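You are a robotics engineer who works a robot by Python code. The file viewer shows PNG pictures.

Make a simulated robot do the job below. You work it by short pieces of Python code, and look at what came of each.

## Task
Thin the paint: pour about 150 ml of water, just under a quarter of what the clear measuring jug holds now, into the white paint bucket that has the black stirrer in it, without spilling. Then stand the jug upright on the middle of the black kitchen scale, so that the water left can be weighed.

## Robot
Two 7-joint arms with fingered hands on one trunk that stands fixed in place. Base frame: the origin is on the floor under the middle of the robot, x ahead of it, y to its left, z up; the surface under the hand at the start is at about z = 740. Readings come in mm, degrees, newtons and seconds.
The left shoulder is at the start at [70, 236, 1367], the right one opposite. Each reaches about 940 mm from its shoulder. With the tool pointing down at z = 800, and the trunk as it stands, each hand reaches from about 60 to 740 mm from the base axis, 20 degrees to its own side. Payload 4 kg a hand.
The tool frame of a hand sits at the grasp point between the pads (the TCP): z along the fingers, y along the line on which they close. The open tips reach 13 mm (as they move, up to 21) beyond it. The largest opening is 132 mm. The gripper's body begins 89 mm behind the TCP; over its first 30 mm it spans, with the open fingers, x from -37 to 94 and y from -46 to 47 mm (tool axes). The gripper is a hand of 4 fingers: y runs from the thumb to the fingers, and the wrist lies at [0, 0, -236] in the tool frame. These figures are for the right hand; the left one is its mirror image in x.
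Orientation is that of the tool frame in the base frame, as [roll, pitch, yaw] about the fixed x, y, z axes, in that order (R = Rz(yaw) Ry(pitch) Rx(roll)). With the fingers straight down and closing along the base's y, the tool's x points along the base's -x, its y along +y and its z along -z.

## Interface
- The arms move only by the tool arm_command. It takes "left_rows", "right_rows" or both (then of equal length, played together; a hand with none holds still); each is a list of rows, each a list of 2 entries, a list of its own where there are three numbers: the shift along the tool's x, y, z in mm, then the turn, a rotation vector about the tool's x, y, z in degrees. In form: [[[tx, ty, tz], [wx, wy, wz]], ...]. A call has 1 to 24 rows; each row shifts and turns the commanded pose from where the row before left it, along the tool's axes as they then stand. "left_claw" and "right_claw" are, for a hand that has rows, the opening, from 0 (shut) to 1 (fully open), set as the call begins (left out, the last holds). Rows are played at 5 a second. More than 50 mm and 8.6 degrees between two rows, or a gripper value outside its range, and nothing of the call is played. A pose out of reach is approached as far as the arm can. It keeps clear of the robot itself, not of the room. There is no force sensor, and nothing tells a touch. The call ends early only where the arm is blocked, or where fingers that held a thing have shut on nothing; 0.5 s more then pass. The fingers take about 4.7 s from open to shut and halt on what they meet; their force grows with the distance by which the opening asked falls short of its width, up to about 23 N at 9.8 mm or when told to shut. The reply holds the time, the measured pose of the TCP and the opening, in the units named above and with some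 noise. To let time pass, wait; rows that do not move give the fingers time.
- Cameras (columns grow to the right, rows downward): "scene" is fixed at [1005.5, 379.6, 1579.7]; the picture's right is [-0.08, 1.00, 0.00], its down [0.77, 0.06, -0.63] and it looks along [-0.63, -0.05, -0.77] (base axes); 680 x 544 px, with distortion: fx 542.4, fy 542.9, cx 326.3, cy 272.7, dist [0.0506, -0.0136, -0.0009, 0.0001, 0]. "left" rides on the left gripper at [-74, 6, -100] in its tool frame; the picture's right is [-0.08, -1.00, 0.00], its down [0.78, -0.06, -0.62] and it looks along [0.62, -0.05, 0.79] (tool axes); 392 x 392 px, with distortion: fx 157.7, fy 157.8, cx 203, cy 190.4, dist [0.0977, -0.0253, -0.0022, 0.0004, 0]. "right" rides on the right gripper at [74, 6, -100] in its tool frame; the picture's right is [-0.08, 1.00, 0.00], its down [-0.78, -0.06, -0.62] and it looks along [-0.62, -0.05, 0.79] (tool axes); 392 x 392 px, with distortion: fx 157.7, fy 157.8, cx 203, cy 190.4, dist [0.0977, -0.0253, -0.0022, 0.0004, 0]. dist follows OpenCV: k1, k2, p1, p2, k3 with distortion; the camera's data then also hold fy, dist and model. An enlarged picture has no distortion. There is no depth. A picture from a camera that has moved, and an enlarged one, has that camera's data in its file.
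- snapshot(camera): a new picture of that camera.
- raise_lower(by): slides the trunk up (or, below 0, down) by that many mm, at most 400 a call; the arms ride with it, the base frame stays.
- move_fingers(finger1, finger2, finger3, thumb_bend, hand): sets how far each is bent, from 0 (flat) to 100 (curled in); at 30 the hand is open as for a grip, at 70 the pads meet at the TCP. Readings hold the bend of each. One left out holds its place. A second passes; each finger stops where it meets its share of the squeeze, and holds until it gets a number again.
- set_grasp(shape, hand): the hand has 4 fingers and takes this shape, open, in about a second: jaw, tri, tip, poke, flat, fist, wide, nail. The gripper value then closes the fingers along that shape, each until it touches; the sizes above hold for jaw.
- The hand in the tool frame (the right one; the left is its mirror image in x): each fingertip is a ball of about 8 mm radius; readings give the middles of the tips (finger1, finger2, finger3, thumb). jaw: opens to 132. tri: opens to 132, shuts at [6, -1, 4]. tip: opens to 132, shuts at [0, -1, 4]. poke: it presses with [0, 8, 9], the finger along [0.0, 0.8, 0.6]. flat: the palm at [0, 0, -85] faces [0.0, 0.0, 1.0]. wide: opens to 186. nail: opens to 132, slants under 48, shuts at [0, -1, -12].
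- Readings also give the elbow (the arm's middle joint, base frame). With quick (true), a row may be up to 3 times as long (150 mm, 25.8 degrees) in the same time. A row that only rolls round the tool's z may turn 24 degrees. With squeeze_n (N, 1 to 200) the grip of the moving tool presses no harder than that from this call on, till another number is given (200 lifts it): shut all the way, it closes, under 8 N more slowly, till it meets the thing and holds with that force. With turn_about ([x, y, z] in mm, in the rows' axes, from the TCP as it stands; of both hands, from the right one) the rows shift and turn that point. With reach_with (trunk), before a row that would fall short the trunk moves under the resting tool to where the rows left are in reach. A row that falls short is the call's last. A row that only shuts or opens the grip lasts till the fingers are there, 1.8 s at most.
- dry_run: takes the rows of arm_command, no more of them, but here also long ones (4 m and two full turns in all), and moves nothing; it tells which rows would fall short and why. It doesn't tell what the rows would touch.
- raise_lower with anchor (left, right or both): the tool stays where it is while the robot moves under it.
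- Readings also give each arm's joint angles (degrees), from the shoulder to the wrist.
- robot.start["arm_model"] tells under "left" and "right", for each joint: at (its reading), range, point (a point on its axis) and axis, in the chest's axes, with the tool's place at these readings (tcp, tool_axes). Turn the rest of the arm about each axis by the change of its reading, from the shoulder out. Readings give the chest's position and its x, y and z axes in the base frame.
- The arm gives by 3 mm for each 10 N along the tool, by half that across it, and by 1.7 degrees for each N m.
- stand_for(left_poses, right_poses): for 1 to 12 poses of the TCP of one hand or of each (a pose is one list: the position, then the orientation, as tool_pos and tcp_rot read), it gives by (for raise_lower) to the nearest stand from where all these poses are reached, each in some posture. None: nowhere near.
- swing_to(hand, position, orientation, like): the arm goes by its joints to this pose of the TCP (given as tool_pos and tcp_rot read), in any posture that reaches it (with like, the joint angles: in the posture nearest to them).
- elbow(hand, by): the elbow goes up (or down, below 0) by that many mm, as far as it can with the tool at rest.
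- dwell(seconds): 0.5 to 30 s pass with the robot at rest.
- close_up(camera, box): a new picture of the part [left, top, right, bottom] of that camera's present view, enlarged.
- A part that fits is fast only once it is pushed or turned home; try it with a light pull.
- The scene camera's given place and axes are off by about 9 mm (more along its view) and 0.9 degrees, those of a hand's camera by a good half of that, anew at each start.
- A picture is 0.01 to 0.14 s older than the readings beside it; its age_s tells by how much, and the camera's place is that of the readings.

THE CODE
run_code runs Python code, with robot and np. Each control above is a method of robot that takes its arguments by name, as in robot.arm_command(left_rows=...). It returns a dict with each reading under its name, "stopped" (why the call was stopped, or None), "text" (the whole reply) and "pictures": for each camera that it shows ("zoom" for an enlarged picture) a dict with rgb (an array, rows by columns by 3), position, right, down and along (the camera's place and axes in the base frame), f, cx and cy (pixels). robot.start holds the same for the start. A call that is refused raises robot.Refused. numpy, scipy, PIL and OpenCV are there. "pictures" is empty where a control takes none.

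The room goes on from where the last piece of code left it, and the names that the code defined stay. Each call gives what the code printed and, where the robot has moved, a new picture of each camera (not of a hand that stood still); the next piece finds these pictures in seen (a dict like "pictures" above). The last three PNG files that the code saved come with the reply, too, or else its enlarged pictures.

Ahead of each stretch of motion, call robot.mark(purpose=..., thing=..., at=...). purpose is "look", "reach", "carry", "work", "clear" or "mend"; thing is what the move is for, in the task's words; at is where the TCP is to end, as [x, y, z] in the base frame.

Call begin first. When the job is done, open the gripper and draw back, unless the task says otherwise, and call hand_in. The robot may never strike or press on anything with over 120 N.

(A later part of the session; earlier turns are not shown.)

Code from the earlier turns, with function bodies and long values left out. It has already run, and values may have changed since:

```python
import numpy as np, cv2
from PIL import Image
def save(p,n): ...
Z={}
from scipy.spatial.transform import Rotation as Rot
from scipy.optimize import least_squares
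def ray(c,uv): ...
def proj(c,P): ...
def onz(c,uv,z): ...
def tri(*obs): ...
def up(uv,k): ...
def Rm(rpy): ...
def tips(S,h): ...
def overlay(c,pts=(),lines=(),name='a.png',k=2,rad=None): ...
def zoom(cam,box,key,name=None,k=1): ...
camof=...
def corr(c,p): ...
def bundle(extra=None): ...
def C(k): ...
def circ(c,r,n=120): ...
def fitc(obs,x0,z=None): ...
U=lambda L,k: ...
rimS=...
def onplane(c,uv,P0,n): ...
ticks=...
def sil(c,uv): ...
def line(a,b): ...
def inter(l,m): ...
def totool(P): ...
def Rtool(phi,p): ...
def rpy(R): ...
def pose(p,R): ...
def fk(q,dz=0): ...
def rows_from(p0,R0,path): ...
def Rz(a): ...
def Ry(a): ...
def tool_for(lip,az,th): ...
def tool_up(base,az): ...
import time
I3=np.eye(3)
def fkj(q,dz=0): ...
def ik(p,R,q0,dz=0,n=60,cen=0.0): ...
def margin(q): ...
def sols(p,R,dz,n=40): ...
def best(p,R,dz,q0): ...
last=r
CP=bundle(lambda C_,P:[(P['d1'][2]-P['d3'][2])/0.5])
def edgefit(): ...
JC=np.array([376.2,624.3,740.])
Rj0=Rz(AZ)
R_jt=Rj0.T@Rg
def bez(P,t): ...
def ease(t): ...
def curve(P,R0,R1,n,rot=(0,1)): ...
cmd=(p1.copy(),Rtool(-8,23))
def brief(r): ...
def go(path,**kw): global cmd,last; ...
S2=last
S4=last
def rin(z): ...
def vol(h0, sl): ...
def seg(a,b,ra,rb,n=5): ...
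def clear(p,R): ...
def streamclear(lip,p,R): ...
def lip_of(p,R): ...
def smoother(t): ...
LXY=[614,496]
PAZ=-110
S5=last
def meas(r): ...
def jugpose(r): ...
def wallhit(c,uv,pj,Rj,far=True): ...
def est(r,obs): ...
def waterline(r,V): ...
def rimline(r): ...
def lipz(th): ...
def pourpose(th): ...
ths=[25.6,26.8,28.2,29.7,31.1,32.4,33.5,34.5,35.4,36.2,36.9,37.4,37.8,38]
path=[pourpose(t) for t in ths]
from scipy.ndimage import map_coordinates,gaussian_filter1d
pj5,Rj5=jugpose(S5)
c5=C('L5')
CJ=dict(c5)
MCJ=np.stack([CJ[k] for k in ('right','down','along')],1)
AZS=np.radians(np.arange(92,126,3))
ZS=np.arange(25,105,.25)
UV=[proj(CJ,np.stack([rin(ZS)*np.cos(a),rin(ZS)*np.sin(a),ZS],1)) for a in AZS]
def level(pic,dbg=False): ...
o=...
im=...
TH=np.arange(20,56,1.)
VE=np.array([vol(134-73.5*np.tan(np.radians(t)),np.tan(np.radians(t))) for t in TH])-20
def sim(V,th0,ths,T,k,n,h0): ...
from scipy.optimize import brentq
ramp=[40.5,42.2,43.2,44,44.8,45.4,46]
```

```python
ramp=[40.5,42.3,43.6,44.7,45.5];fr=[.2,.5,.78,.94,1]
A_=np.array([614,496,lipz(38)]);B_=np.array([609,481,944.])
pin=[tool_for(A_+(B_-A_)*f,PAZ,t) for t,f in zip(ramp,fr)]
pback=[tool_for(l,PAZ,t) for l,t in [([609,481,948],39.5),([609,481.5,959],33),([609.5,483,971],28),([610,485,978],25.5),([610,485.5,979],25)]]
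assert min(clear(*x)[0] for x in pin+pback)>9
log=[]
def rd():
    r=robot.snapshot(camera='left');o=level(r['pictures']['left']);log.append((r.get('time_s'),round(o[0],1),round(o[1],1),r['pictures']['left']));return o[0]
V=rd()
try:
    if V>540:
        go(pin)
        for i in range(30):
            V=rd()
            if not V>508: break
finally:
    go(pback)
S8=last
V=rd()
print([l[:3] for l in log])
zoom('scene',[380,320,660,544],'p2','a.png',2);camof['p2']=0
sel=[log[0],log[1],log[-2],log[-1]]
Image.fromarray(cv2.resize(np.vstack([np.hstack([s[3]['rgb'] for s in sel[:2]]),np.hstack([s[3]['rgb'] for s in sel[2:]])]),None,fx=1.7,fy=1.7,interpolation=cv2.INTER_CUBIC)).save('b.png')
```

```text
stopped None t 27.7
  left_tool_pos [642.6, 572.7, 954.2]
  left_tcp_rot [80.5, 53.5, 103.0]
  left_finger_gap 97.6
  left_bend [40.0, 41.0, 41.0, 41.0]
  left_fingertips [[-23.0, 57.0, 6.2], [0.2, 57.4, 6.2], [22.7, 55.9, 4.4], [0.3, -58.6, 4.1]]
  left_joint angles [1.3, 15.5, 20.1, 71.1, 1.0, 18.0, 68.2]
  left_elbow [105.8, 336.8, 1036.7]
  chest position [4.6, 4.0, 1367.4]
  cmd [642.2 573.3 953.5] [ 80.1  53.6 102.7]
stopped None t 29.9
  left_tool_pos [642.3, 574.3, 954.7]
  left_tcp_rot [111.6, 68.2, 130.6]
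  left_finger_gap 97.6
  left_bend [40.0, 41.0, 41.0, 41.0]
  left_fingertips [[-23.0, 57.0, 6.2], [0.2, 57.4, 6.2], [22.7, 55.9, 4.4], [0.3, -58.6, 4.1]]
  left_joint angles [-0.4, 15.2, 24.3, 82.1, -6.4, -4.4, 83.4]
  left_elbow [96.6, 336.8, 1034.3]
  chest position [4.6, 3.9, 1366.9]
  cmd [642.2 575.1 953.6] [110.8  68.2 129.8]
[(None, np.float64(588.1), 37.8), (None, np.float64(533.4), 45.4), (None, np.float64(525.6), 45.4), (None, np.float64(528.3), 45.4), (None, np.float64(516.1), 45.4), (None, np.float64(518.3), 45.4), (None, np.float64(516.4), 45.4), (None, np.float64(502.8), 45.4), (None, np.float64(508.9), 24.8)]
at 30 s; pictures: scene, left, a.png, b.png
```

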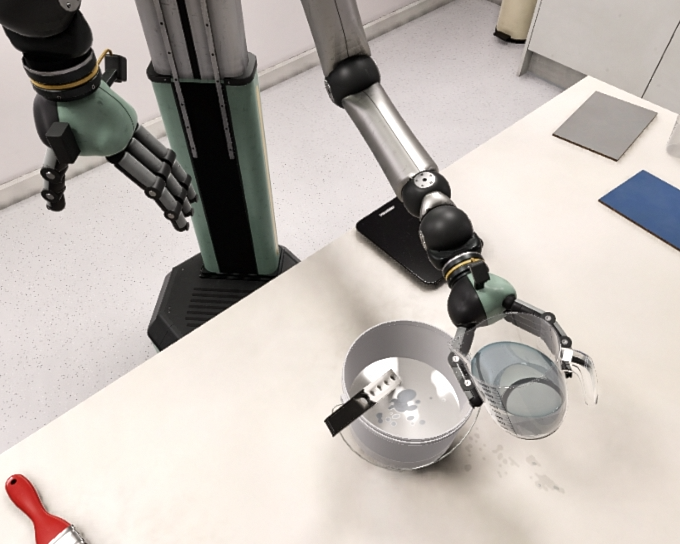

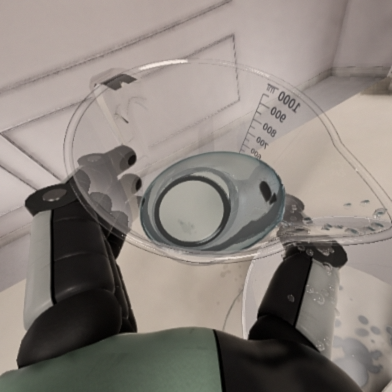

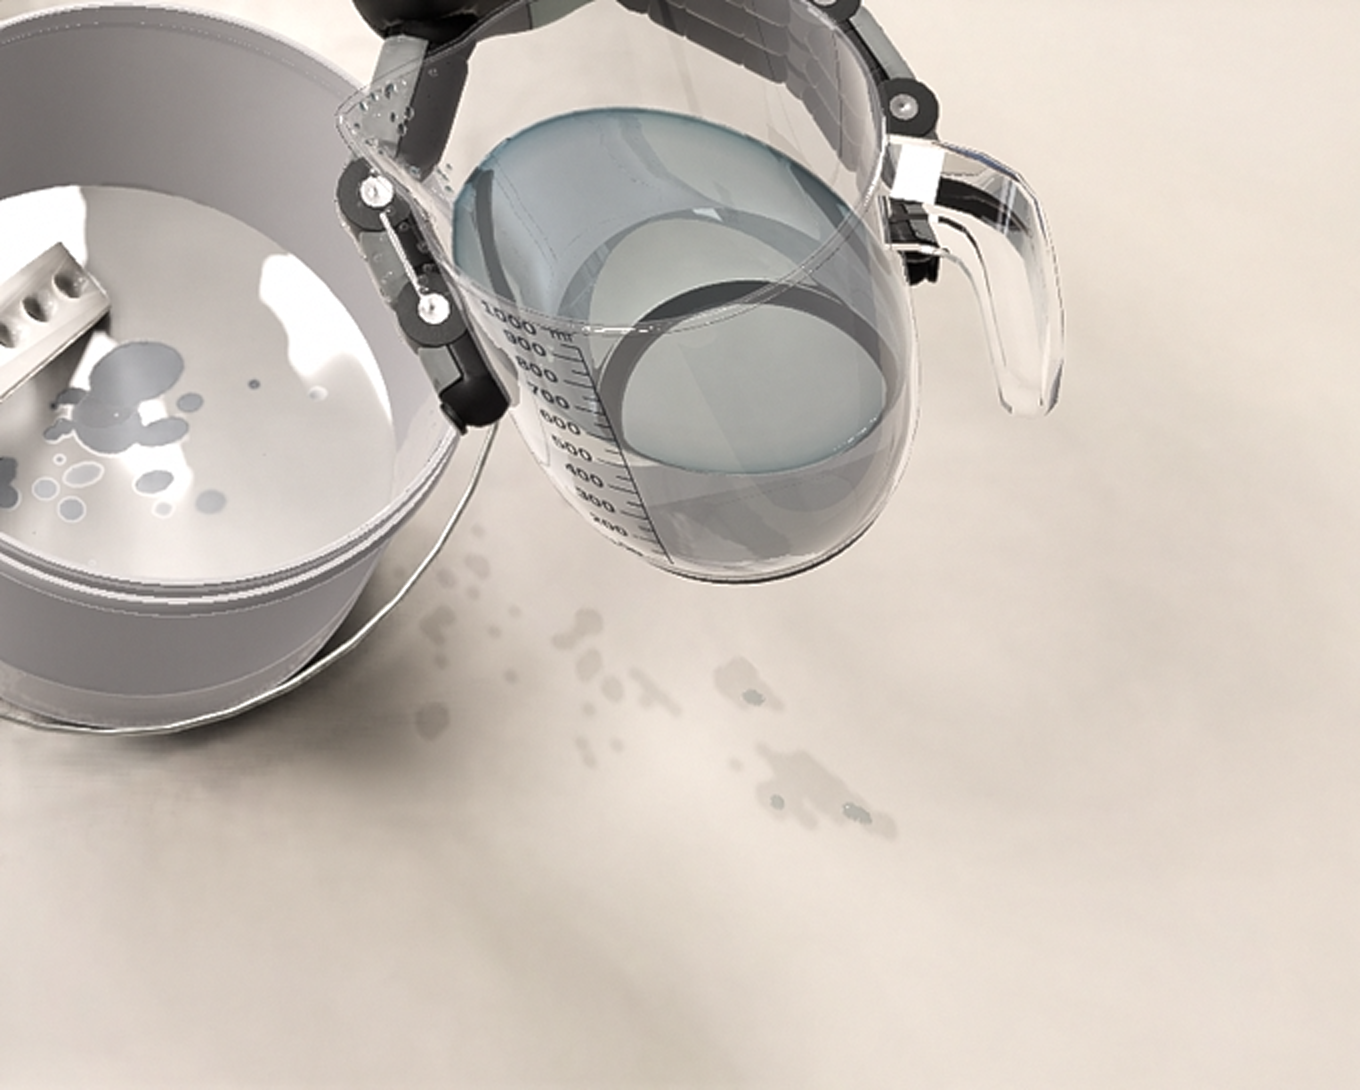

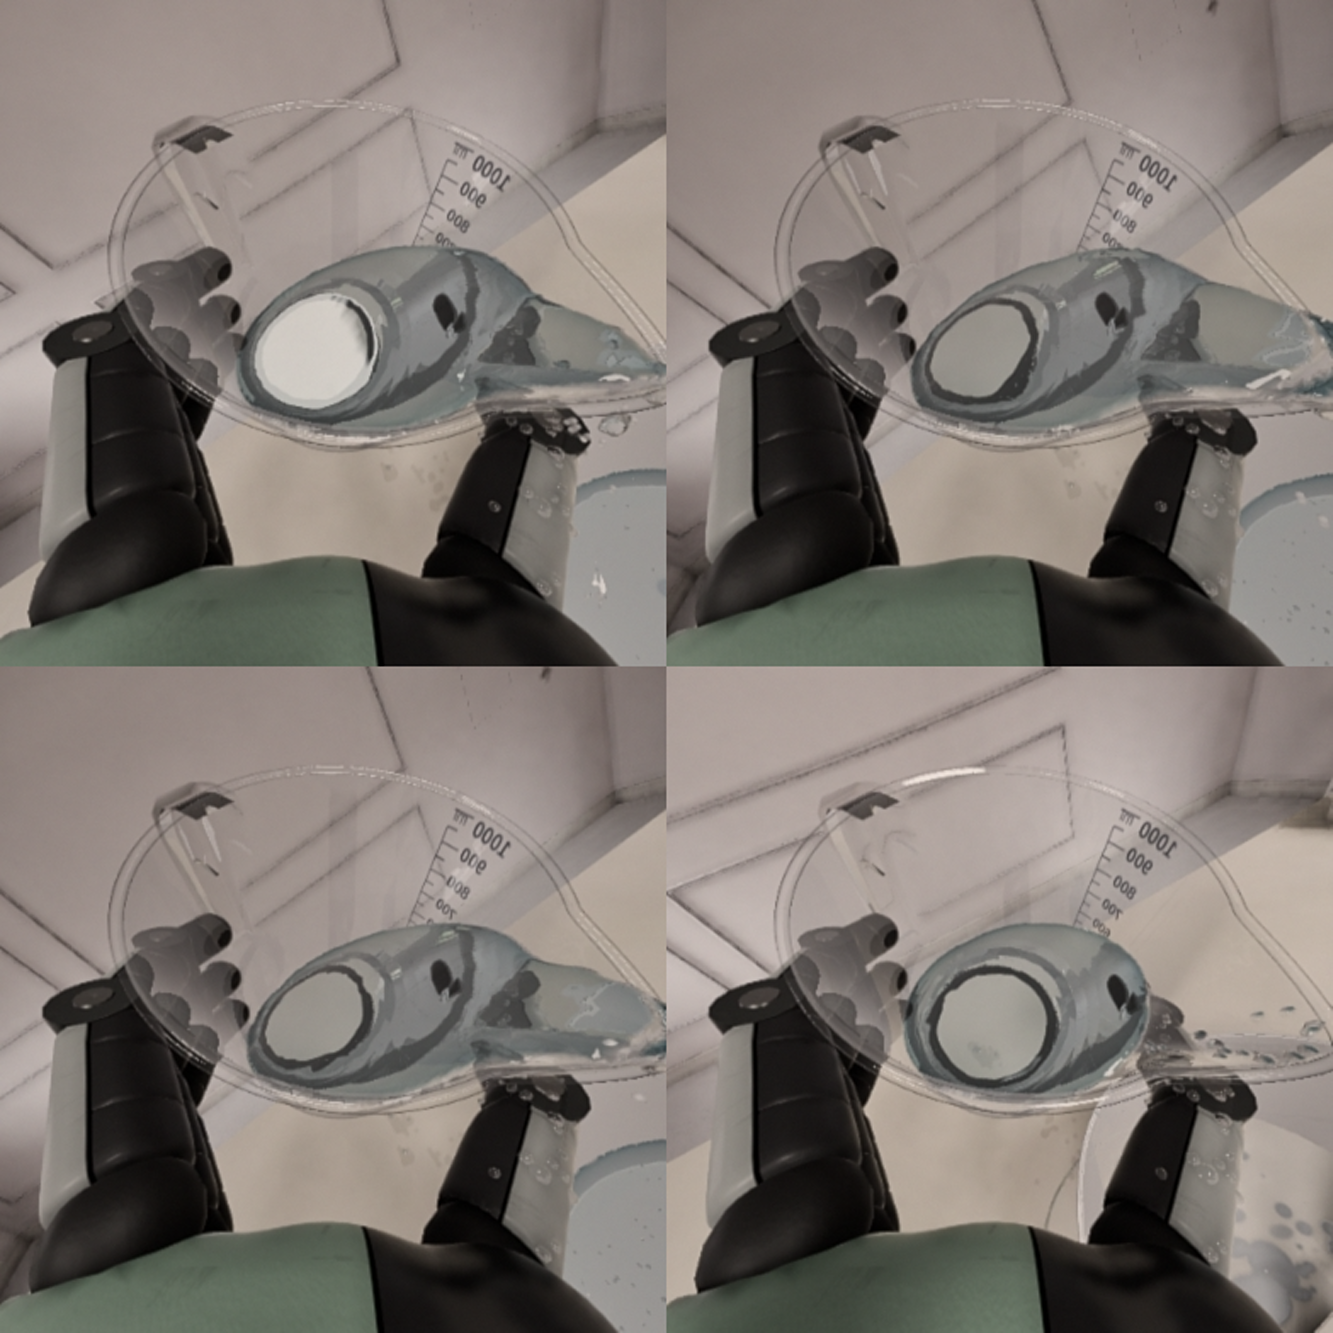

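```python
for i in range(6):
    r=robot.snapshot(camera='left');o=level(r['pictures']['left'],True);print(o[:3])
Z['L9']=r['pictures']['left'];camof['L9']=1
overlay(C('L9'),name='c.png',k=3)
zoom('scene',[440,305,610,445],'p3','a.png',2);camof['p3']=0
zoom('scene',[310,300,500,490],'bucket2','b.png');camof['bucket2']=0
```

```text
[509, 511, 509, 508, 508, 510, 509, 508, 507, 508, 509, 507]
(np.float64(508.45149310341355), 24.83122660207355, 72.44840354545464)
[509, 511, 509, 508, 508, 508, 509, 508, 507, 508, 509, 507]
(np.float64(508.3121102310369), 24.83122660207355, 72.43176338711862)
[509, 511, 509, 508, 508, 508, 509, 510, 507, 508, 509, 507]
(np.float64(508.45149310341355), 24.83122660207355, 72.44840354545464)
[509, 509, 509, 508, 508, 508, 509, 508, 507, 508, 509, 507]
(np.float64(508.3121102310369), 24.83122660207355, 72.43176338711862)
[509, 511, 509, 508, 508, 510, 509, 508, 507, 508, 509, 507]
(np.float64(508.45149310341355), 24.83122660207355, 72.44840354545464)
[509, 511, 509, 508, 508, 508, 509, 508, 507, 508, 509, 507]
(np.float64(508.3121102310369), 24.83122660207355, 72.43176338711862)
at 30 s; pictures: c.png, a.png, b.png
```

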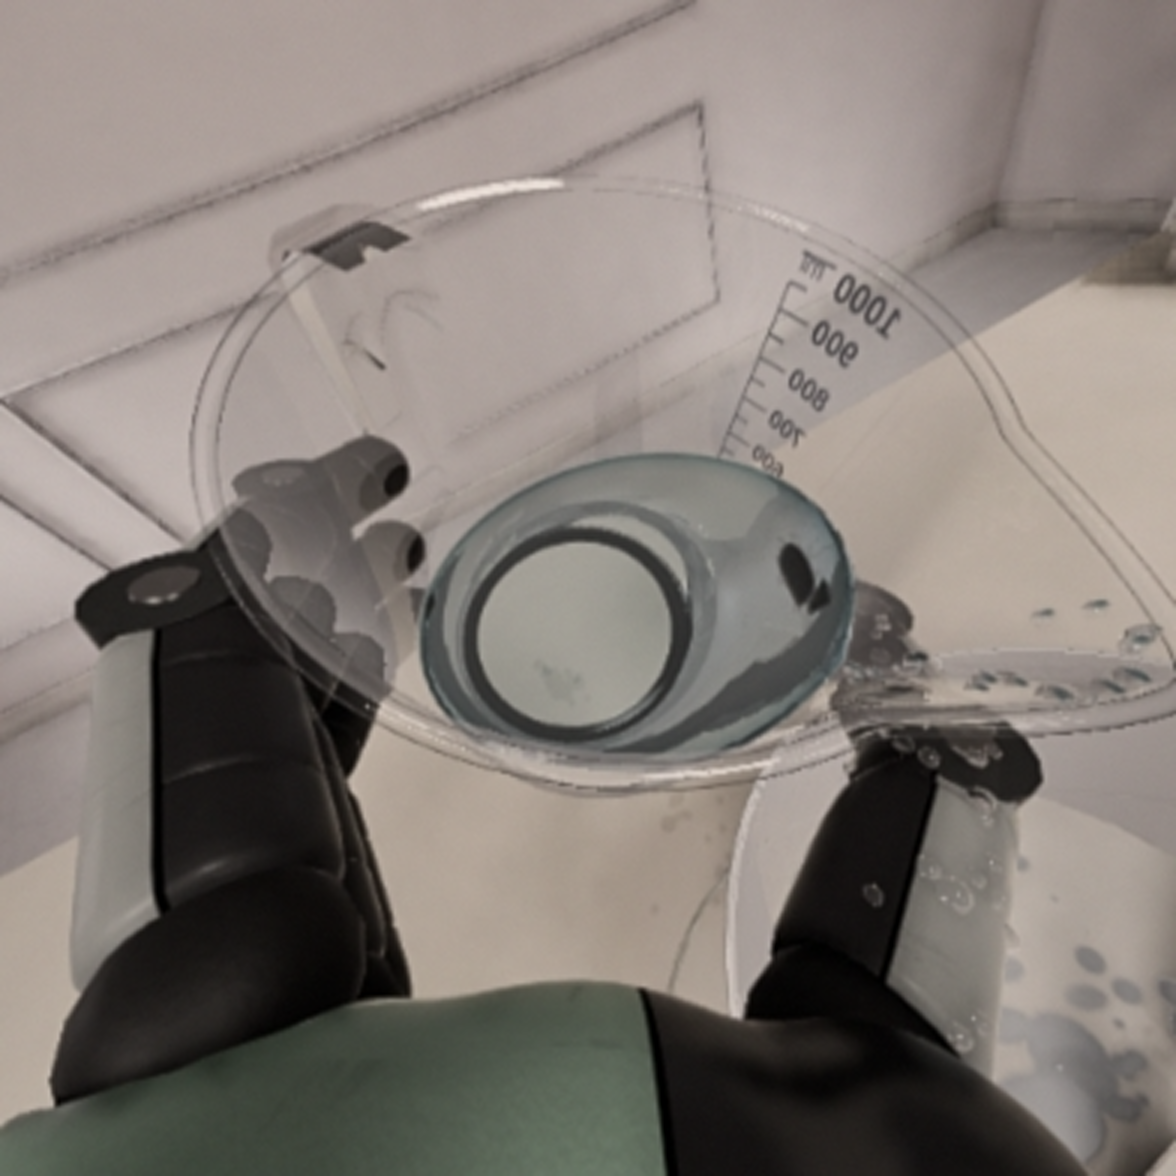

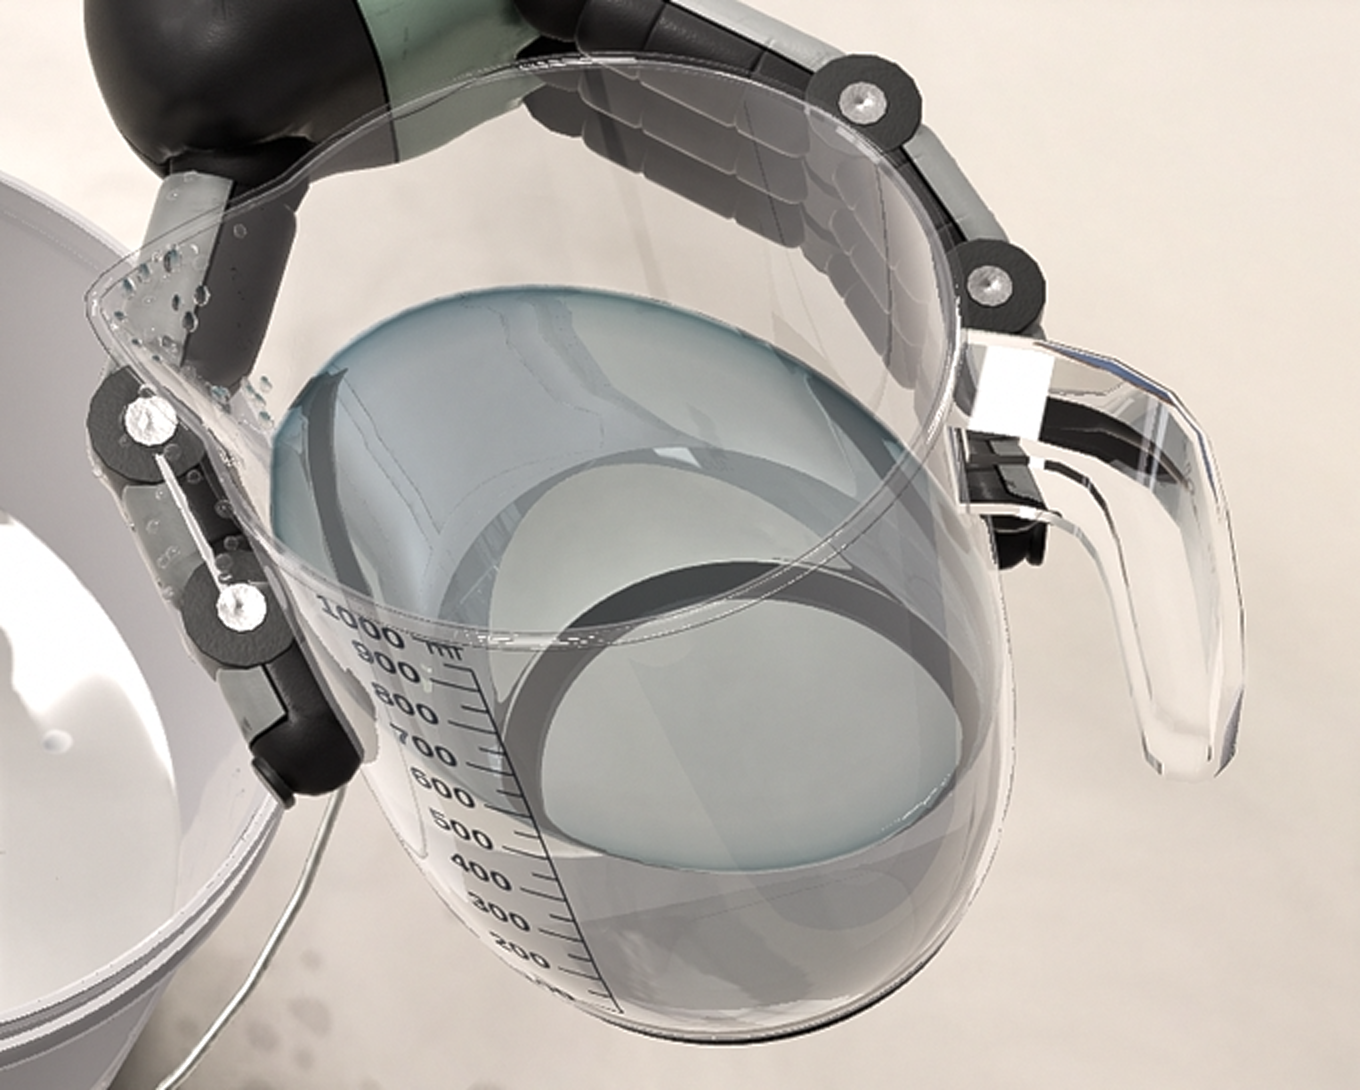

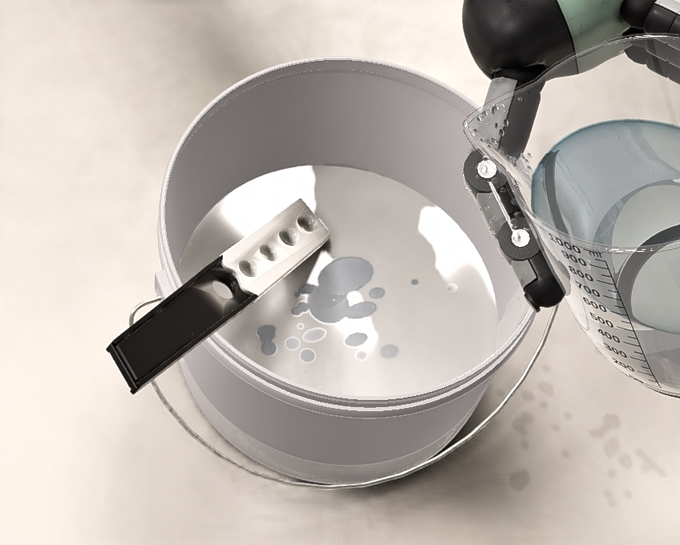

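```python
zoom('left',[215,85,295,165],'l9t');camof['l9t']=1
Image.fromarray(np.hstack([cv2.resize(Z[k]['rgb'],None,fx=2,fy=2,interpolation=cv2.INTER_CUBIC) for k in ('l2t','l9t')])).save('a.png')
est(S8,[(C('L9'),U([(419,640),(440,560),(510,493),(600,458),(680,452),(760,468),(825,515),(856,600)],3),True),(C('p3'),U([(330,365),(420,305),(530,285),(660,302),(780,355),(880,425)],2),True),(C('p3'),U([(600,853),(720,872),(850,850)],2),False)])
est(S4,[(C('L4'),U([(368,580),(385,500),(440,425),(520,385),(600,376),(700,396),(790,462),(836,580)],3),True),(C('g2'),U([(510,480),(570,454),(630,447),(720,462),(810,508),(880,572)],2),True),(C('g2'),U([(600,760),(720,790),(800,778)],2),False)])
```

```text
tilt 24.89 lip [610.2 483.8 980.4]
[580.5 565.2 547.7 528.1 514.2 508.5 496.3 491.9] 529.1
[494.7 509.7 515.7 517.9 509.3 516.5] 510.6
[517.8 513.4 515.6] 515.6
tilt 0.12 lip [329.5 569.7 918.9]
[652.1 649.8 666.2 670.2 670.  676.1 675.5 677.2] 667.2
[630.6 640.5 641.9 635.6 622.9 627.6] 633.2
[661.9 649.  657.6] 656.2
at 30 s; pictures: a.png
```

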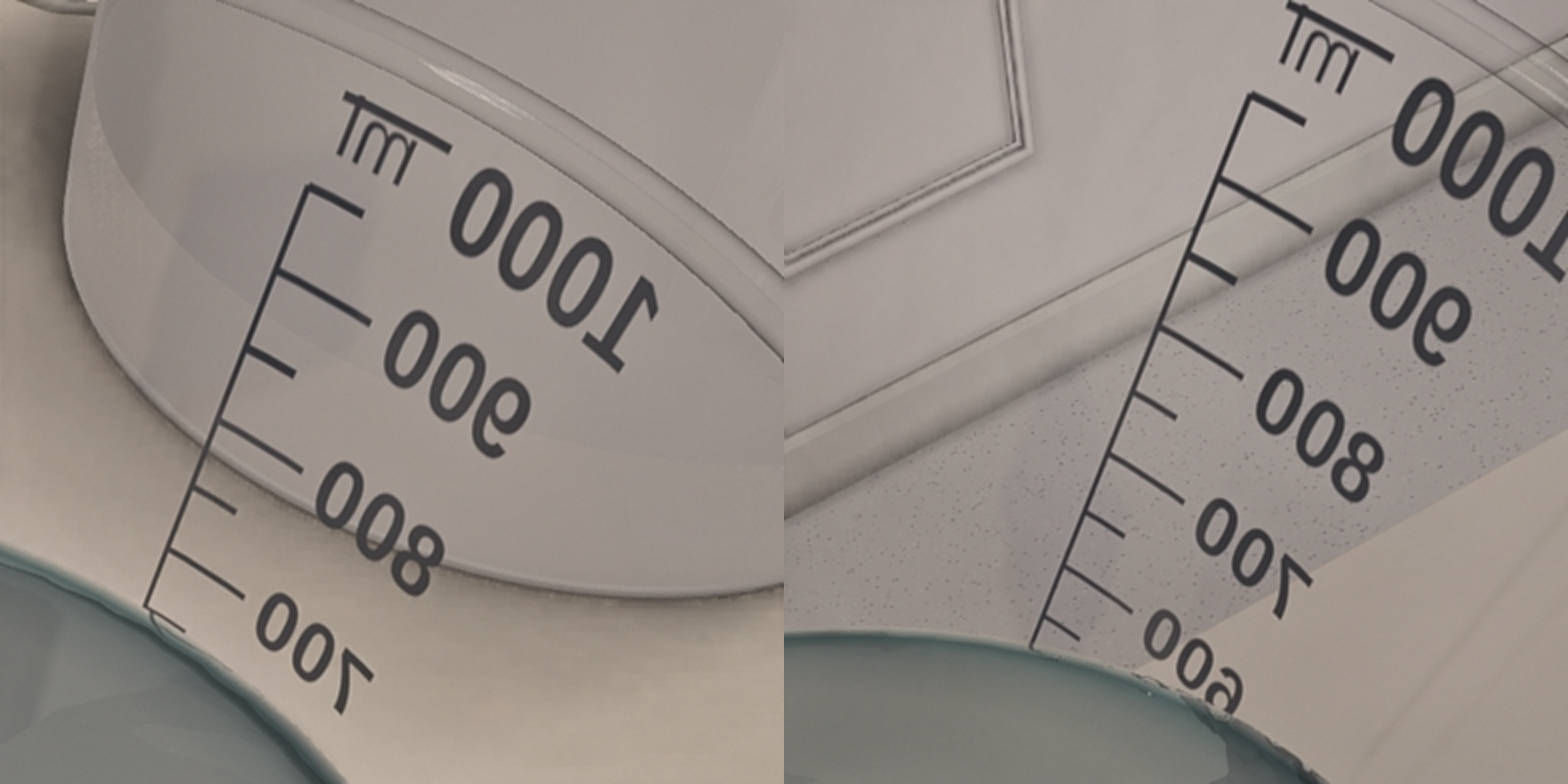

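```python
r=robot.dwell(seconds=2.0);S9=r;brief(r)
r=robot.snapshot(camera='left');Z['L10']=r['pictures']['left'];camof['L10']=1;print(level(Z['L10'],True)[:3])
zoom('left',[215,85,295,165],'l10t','a.png',2);camof['l10t']=1
zoom('left',[110,75,310,275],'l10w');camof['l10w']=1
Image.fromarray(np.hstack([cv2.resize(Z[k]['rgb'],None,fx=2,fy=2,interpolation=cv2.INTER_CUBIC) for k in ('l2w','l10w')])).save('b.png')
zoom('scene',[455,308,580,442],'p4','c.png',2);camof['p4']=0
print(level(Z['L2'],True)[:3],level(Z['L3'],True)[:3])
```

```text
stopped None t 32.3
  left_tool_pos [642.1, 574.3, 954.5]
  left_tcp_rot [111.6, 68.2, 130.5]
  left_finger_gap 97.6
  left_bend [40.0, 41.0, 41.0, 41.0]
  left_fingertips [[-23.0, 57.0, 6.2], [0.2, 57.4, 6.2], [22.7, 55.9, 4.4], [0.3, -58.6, 4.1]]
  left_joint angles [-0.4, 15.2, 24.3, 82.0, -6.3, -4.3, 83.3]
  left_elbow [96.6, 336.8, 1034.3]
  chest position [4.5, 3.9, 1366.9]
[509, 511, 509, 510, 508, 510, 509, 510, 507, 508, 511, 507]
(np.float64(508.9041647618863), 24.852531144174023, 72.50204102168018)
[647, 647, 647, 647, 647, 647, 647, 647, 647, 647, 647, 647]
[651, 651, 651, 651, 651, 651, 651, 651, 649, 651, 651, 651]
(np.float64(646.9187135612472), 0.07668983221672059, 89.04300567070587) (np.float64(651.2045213103002), 0.07230048402712291, 89.50957691680448)
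at 32 s; pictures: scene, a.png, b.png, c.png
```

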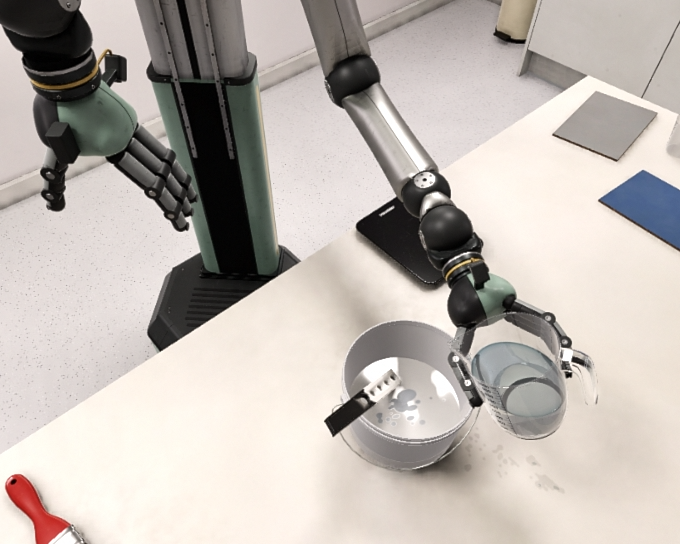

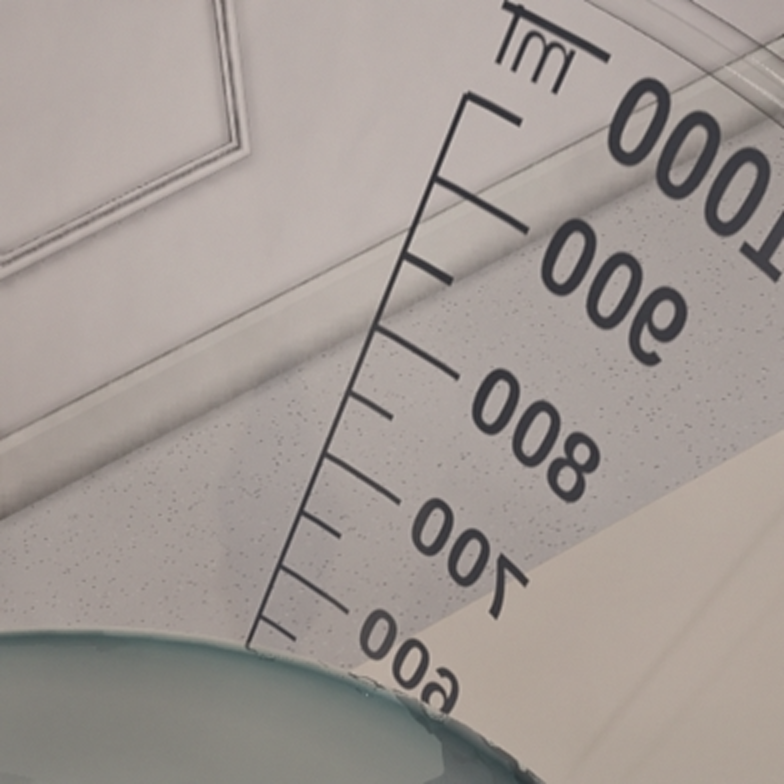

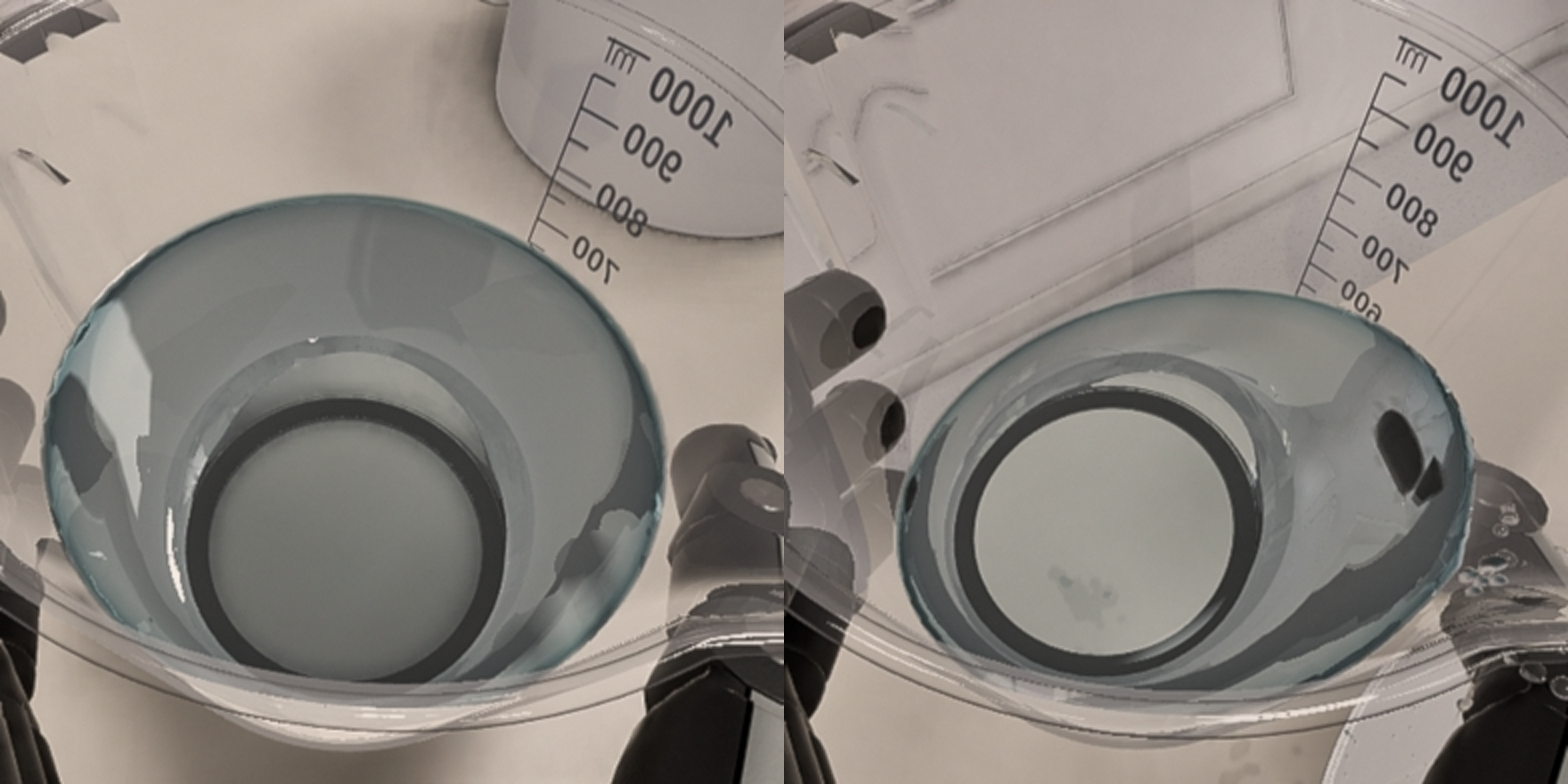

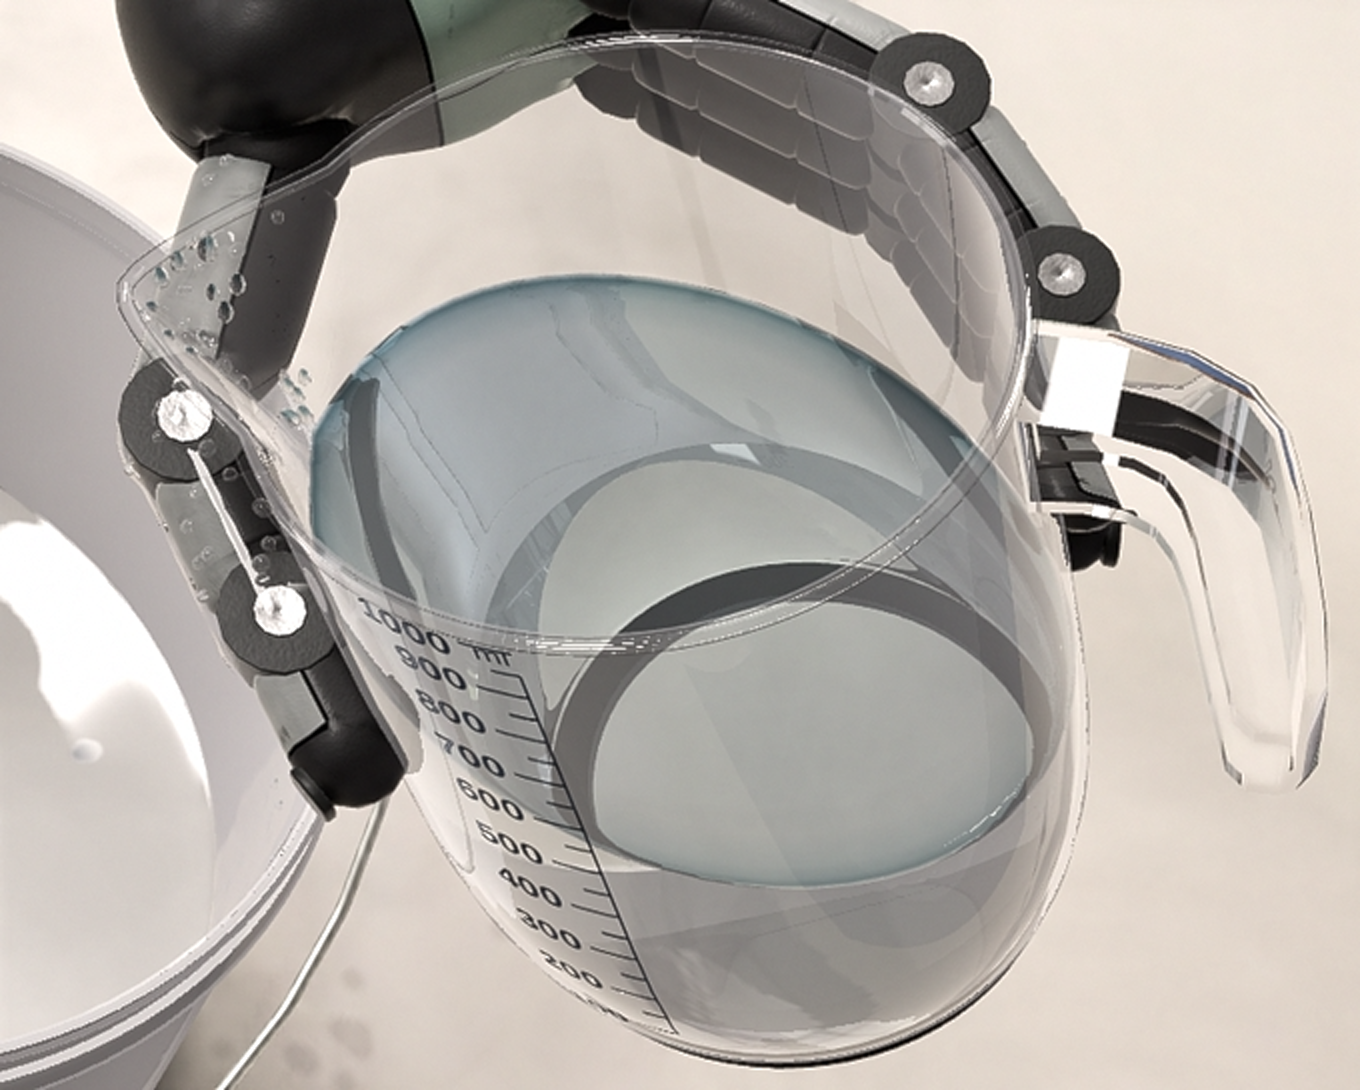

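```python
wb=U([(335,192),(200,220),(110,285),(55,380),(41,460),(65,565),(110,630),(470,214),(580,287),(650,390),(668,480),(645,570),(580,648)],2)
wn=U([(445,289),(300,310),(200,372),(135,455),(112,540),(130,610),(165,655),(550,307),(630,357),(682,430),(692,490),(675,570),(610,645)],2)
def planefit(r,obs):
    pj,Rj=jugpose(r);P=np.array([wallhit(c,uv,pj,Rj,far) for c,pts,far in obs for uv in pts])
    A=np.c_[np.ones(len(P)),P[:,:2]];x=np.linalg.lstsq(A,P[:,2],rcond=None)[0];print('h',round(x[0],2),'slopes',np.degrees(np.arctan(x[1:])),'V',round(vol(x[0],np.hypot(*x[1:])),1),'res',P[:,2]-A@x)
planefit(S2,[(C('l2w'),wb,True)]);planefit(S9,[(C('l10w'),wn,True)])
# scene camera, jug registered on its rim and marks
TK={950:(55.7,123.6),900:(55.4,118.1),800:(55.0,106.8),700:(54.6,95.3),600:(54.2,83.7),500:(53.8,71.8),400:(53.3,59.7),300:(52.7,47.4)}
def scenefit(c,r0,rimp,tk,wf,wnr):
    pj0,Rj0_=r0;a=np.radians(87.2)
    def P_(x): return pj0+x[:3],Rot.from_rotvec(x[3:],degrees=True).as_matrix()@Rj0_
    def f(x):
        pj,Rj=P_(x);res=list(x/[4,4,4,1,1,2]*.25)
        for uv in rimp:
            Q=Rj.T@(onplane(c,uv,pj+Rj[:,2]*133.2,Rj[:,2])-pj);res.append(np.hypot(*Q[:2])-55.8)
        for v,uv in tk.items():
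            Q=pj+Rj@[TK[v][0]*np.cos(a),TK[v][0]*np.sin(a),TK[v][1]];res+=list((proj(c,Q)[0]-uv)*((Q-c['position'])@c['along'])/c['f'])
        return np.array(res)
    o=least_squares(f,np.zeros(6));pj,Rj=P_(o.x);n=Rj[2];sl=np.hypot(n[0],n[1])/n[2]
    v=[np.array([vol(wallhit(c,uv,pj,Rj,far)@n/n[2],sl) for uv in pts]) for pts,far in ((wf,True),(wnr,False))]
    print(o.x,round(np.std(o.fun),2),v,round((v[0].mean()+v[1].mean())/2,1))
scenefit(C('jug2'),(JC,Rj0),rimS,{v:up(p,5)+[105,200] for v,p in ticks.items() if v in TK},U([(530,251),(420,268),(650,268),(760,312),(860,385)],2),U([(820,745),(690,773),(560,755),(460,717),(385,672)],2))
scenefit(C('p4'),jugpose(S9),U([(420,95),(540,52),(680,37),(820,62),(940,135),(1015,250),(1028,350),(985,460),(880,562),(760,622),(620,645),(480,633),(370,585)],2),
  {950:up((519,676),2),900:up((528,698),2),800:up((545,741),2),700:up((563,785),2),600:up((582,829),2),500:up((601,873),2),400:up((620,917),2),300:up((638,960),2)},
  U([(450,301),(580,273),(700,287),(820,330),(920,395)],2),U([(590,840),(660,867),(790,887),(900,874),(980,835)],2))
```

```text
h 91.99 slopes [-1.2 -5.4] V 672.7 res [ 0.7 -0.9 -2.8 -3.9 -2.   5.3  6.2  2.3  1.4  0.9  1.1  0.8 -9.1]
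h 75.02 slopes [22.  -4.2] V 529.7 res [ 0.7  0.6 -2.3 -3.3  1.2 11.8 -7.1  1.4  0.3  0.1 -0.2  1.6 -4.8]
[ 0.3 -1.3  0.3 -0.5 -0.1  0.5] 0.19 [array([662.8, 661.2, 658.8, 656.5, 656.8]), array([653.2, 660.1, 671.9, 676.4, 675.4])] 663.3
[-0.5  1.4 -1.9 -0.2  0.2 -0.3] 0.34 [array([521.1, 525.2, 522.8, 522.1, 516.8]), array([532.3, 524.6, 520.3, 516.2, 519.5])] 522.1
at 32 s; pictures: none, as the robot has not moved
```

```python
def corners(c,edges):
    E=[(onz(c,a,758.2),onz(c,b,758.2)) for a,b in edges];Q=np.array([inter(E[i],E[(i+1)%4]) for i in range(4)]);print(Q.mean(0),np.linalg.norm(Q-np.roll(Q,1,0),axis=1));return Q.mean(0)
m1=corners(C('scale'),[((65,187),(260,58)),((315,62),(615,270)),((610,320),(415,459)),((355,457),(60,226))])
m2=corners(C('lscale'),[U(e,2) for e in [((95,360),(288,146)),((360,148),(672,487)),((672,537),(472,686)),((420,686),(98,416))]])
SCM=(m1+m2)/2;SAZ=-128
ps,Rs=tool_up([SCM[0],SCM[1],759.0],SAZ);print(ps)
P0=cmd[0];pa=ps+[0,0,12]
cv=curve([P0,P0+[-130,50,25],pa+[150,110,110],pa+[0,0,70],pa],I3,I3,24);path=[]
for i,(p,_) in enumerate(cv):
    t=(i+1)/24;az=PAZ+(SAZ-PAZ)*ease(np.clip((t-0.15)/0.7,0,1));th=25*(1-ease(np.clip(t/0.45,0,1)))
    R=Rz(az)@Ry(th)@R_jt;path.append((p,R));print(p,round(az),round(th,1),clear(p,R))
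print(robot.dry_run(left_rows=rows_from(*cmd,path))['text'])
print(robot.dry_run(left_rows=rows_from(*cmd,path[1::2]+[(ps,Rs),(ps-90*Rs[:,2],Rs),(ps-110*Rs[:,2]+[0,0,50],Rs)]))['text'])
```

```text
[205.9 487.7 758.2] [167.9 222.4 166.3 214.7]
[204.8 486.6 758.2] [167.3 219.6 166.9 219.2]
[205.4 487.9 829. ]
[639.9 576.  954. ] -110 24.4 (np.float64(13.9), 113, 168)
[633.1 578.5 955.2] -110 22.7 (np.float64(13.8), 118, 168)
[622.1 582.1 956.9] -110 20.3 (np.float64(14.6), 125, 169)
[607.2 586.3 958.8] -110 17.3 (np.float64(17.0), 134, 80)
[588.7 590.5 960.6] -110 13.9 (np.float64(17.5), 143, 80)
[566.9 594.  961.8] -111 10.4 (np.float64(20.4), 146, 82)
[542.3 596.3 962.2] -112 7.1 (np.float64(25.5), 148, 83)
[515.4 596.9 961.7] -113 4.2 (np.float64(33.4), 150, 84)
[486.9 595.5 960. ] -114 1.9 (np.float64(44.6), 153, 86)
[457.3 591.9 957.1] -116 0.4 (np.float64(57.3), 158, 177)
[427.3 586.3 953.1] -117 0.0 (np.float64(73.0), 165, 178)
[397.4 578.8 947.9] -119 0.0 (np.float64(90.6), 174, 224)
[368.1 569.7 941.8] -121 0.0 (np.float64(109.7), 186, 270)
[340.  559.4 934.6] -122 0.0 (np.float64(129.5), 199, 270)
[313.4 548.3 926.5] -124 0.0 (np.float64(149.4), 212, 316)
[288.8 536.7 917.6] -125 0.0 (np.float64(168.8), 225, 407)
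[266.6 525.3 907.7] -126 0.0 (np.float64(187.0), 238, 452)
[247.1 514.4 897. ] -127 0.0 (np.float64(203.5), 250, 543)
[230.9 504.7 885.6] -128 0.0 (np.float64(217.3), 261, 678)
[218.5 496.8 873.5] -128 0.0 (np.float64(228.0), 269, 768)
[210.4 491.4 861.4] -128 0.0 (np.float64(235.0), 274, 903)
[206.5 488.7 850.7] -128 0.0 (np.float64(238.1), 277, 993)
[205.5 487.9 843.5] -128 0.0 (np.float64(238.7), 277, 1083)
[205.4 487.9 841. ] -128 0.0 (np.float64(238.7), 277, 1083)
every row is in reach
left fingertips at the last pose, as now bent (base frame): [[223.0, 543.0, 860.0], [214.0, 544.0, 839.0], [204.0, 543.0, 818.0], [206.0, 428.0, 840.0]]
every row is in reach
left fingertips at the last pose, as now bent (base frame): [[122.0, 549.0, 941.0], [113.0, 549.0, 920.0], [103.0, 549.0, 899.0], [105.0, 434.0, 921.0]]
at 32 s; pictures: scene
```

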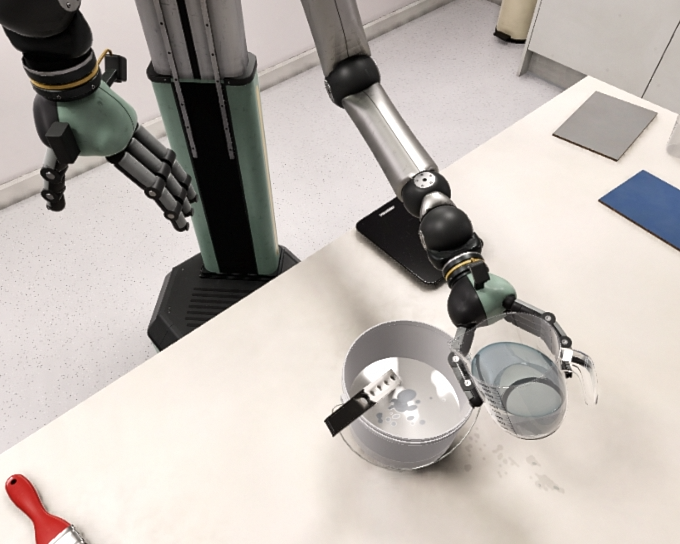

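```python
cv=curve([P0,P0+[-130,55,28],ps+[150,110,120],ps+[0,0,80],ps],I3,I3,24);path=[(cv[i][0],path[i][1]) for i in range(24)]
assert min(clear(*x)[0] for x in path)>12
robot.mark(purpose='carry',thing='jug onto the middle of the black kitchen scale',at=[float(v) for v in ps])
r=go(path);S10=last
zoom('scene',[335,140,515,300],'s1','a.png',2);camof['s1']=0
```

```text
stopped None t 38.1
  left_tool_pos [206.0, 487.9, 830.3]
  left_tcp_rot [-179.6, 67.0, 177.4]
  left_finger_gap 97.7
  left_bend [40.0, 40.0, 41.0, 41.0]
  left_fingertips [[-23.0, 57.0, 6.2], [0.2, 57.4, 6.2], [22.7, 55.9, 4.4], [0.3, -58.6, 4.1]]
  left_joint angles [-49.8, 4.4, 48.5, 91.7, -48.7, 25.9, 93.8]
  left_elbow [-179.0, 284.3, 1129.2]
  chest position [2.9, 2.4, 1367.6]
  cmd [205.4 487.9 829. ] [180.   67.  176.9]
at 38 s; pictures: scene, left, a.png
```

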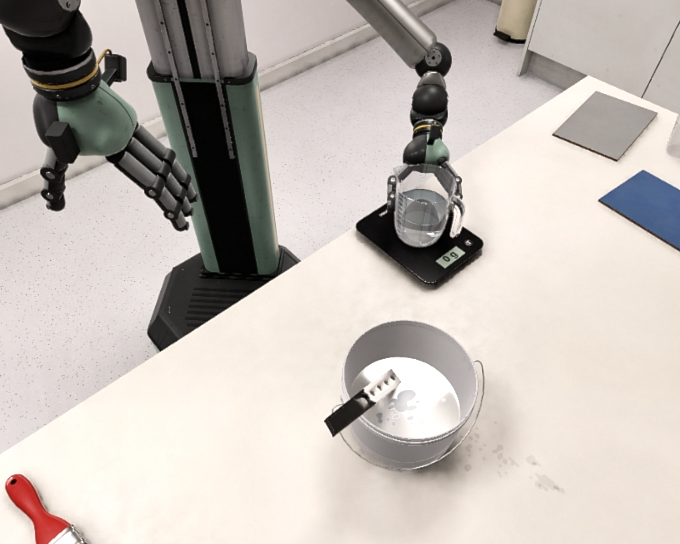

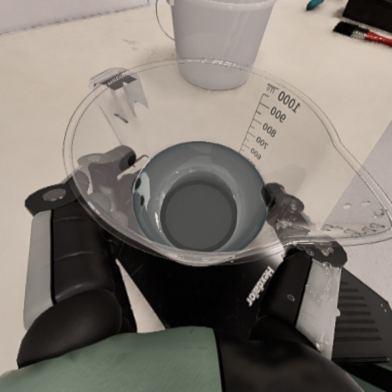

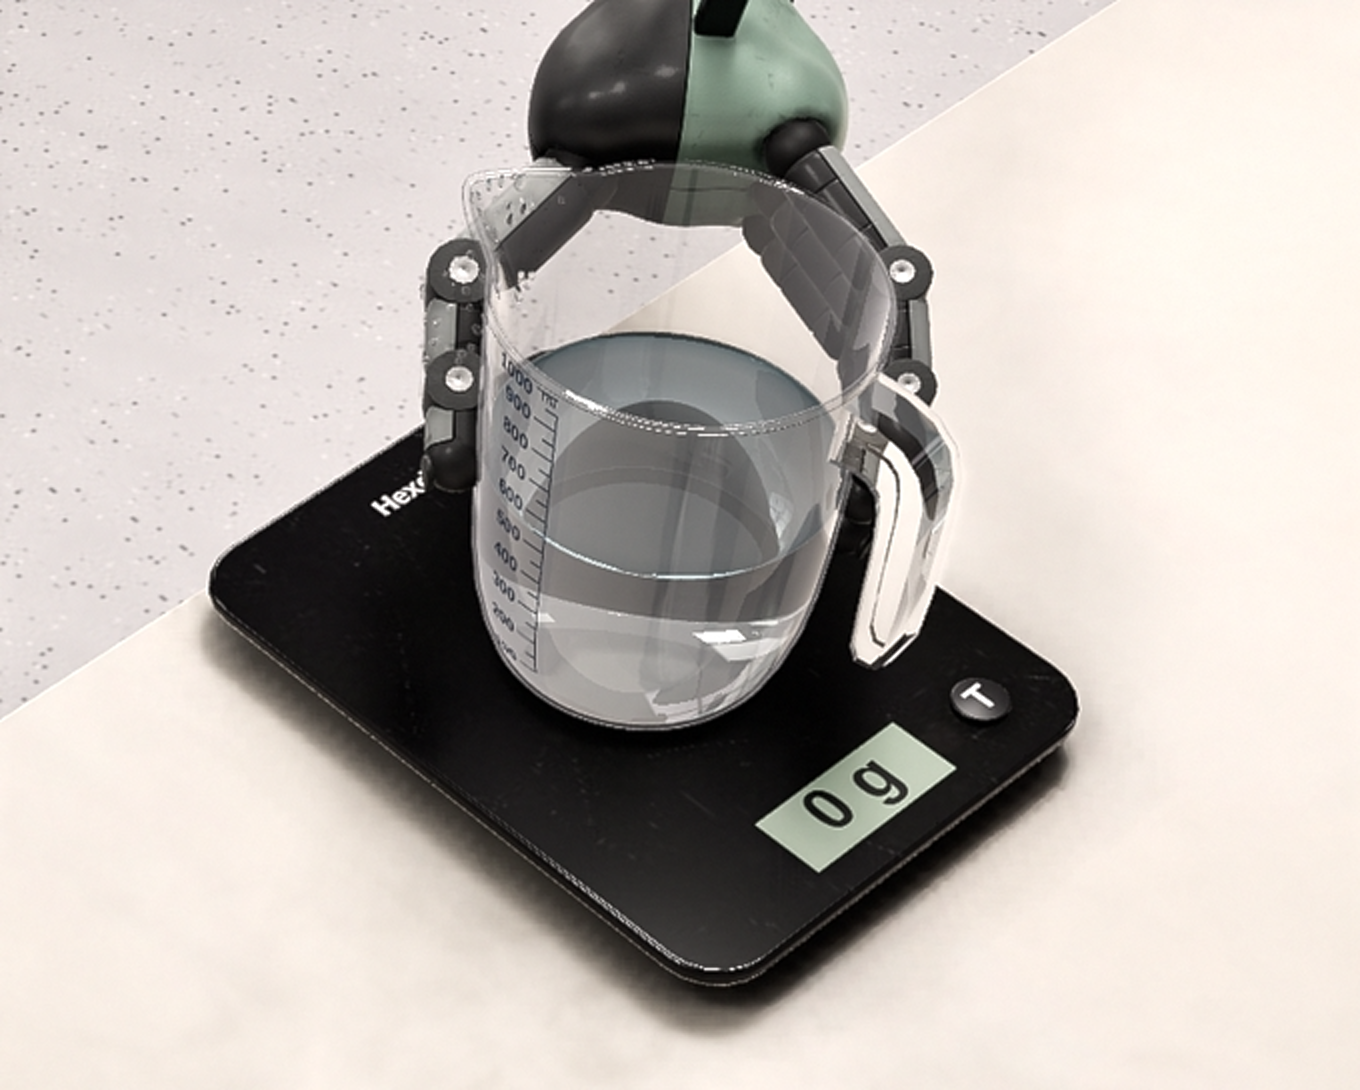

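```python
print(level(robot.snapshot(camera='left')['pictures']['left'],True)[:3])
robot.mark(purpose='carry',thing='jug onto the middle of the black kitchen scale',at=[float(v) for v in ps-[0,0,3]])
r=go([(ps-[0,0,1.7],Rs),(ps-[0,0,3],Rs)]);S11=last
zoom('scene',[335,140,515,300],'s2','a.png',2);camof['s2']=0
zoom('left',[215,85,295,165],'l11t','b.png',2)
print(level(robot.snapshot(camera='left')['pictures']['left'],True)[:3])
```

```text
[520, 522, 520, 520, 520, 520, 520, 516, 516, 516, 515, 518]
(np.float64(519.8286397935076), 0.14301142083340299, 74.01303626881032)
stopped None t 38.7
  left_tool_pos [205.7, 487.2, 827.4]
  left_tcp_rot [-179.8, 67.1, 177.1]
  left_finger_gap 97.7
  left_bend [40.0, 40.0, 41.0, 41.0]
  left_fingertips [[-23.0, 57.0, 6.2], [0.2, 57.4, 6.2], [22.7, 55.9, 4.4], [0.3, -58.6, 4.1]]
  left_joint angles [-49.6, 4.6, 48.3, 91.1, -48.7, 26.2, 93.5]
  left_elbow [-181.2, 288.3, 1128.7]
  chest position [2.8, 2.3, 1367.7]
  cmd [205.4 487.9 826. ] [180.   67.  176.9]
[519, 519, 519, 517, 517, 517, 516, 514, 514, 516, 514, 516]
(np.float64(516.5264301983469), 0.2069524202553047, 73.61108664877973)
at 39 s; pictures: scene, a.png, b.png
```

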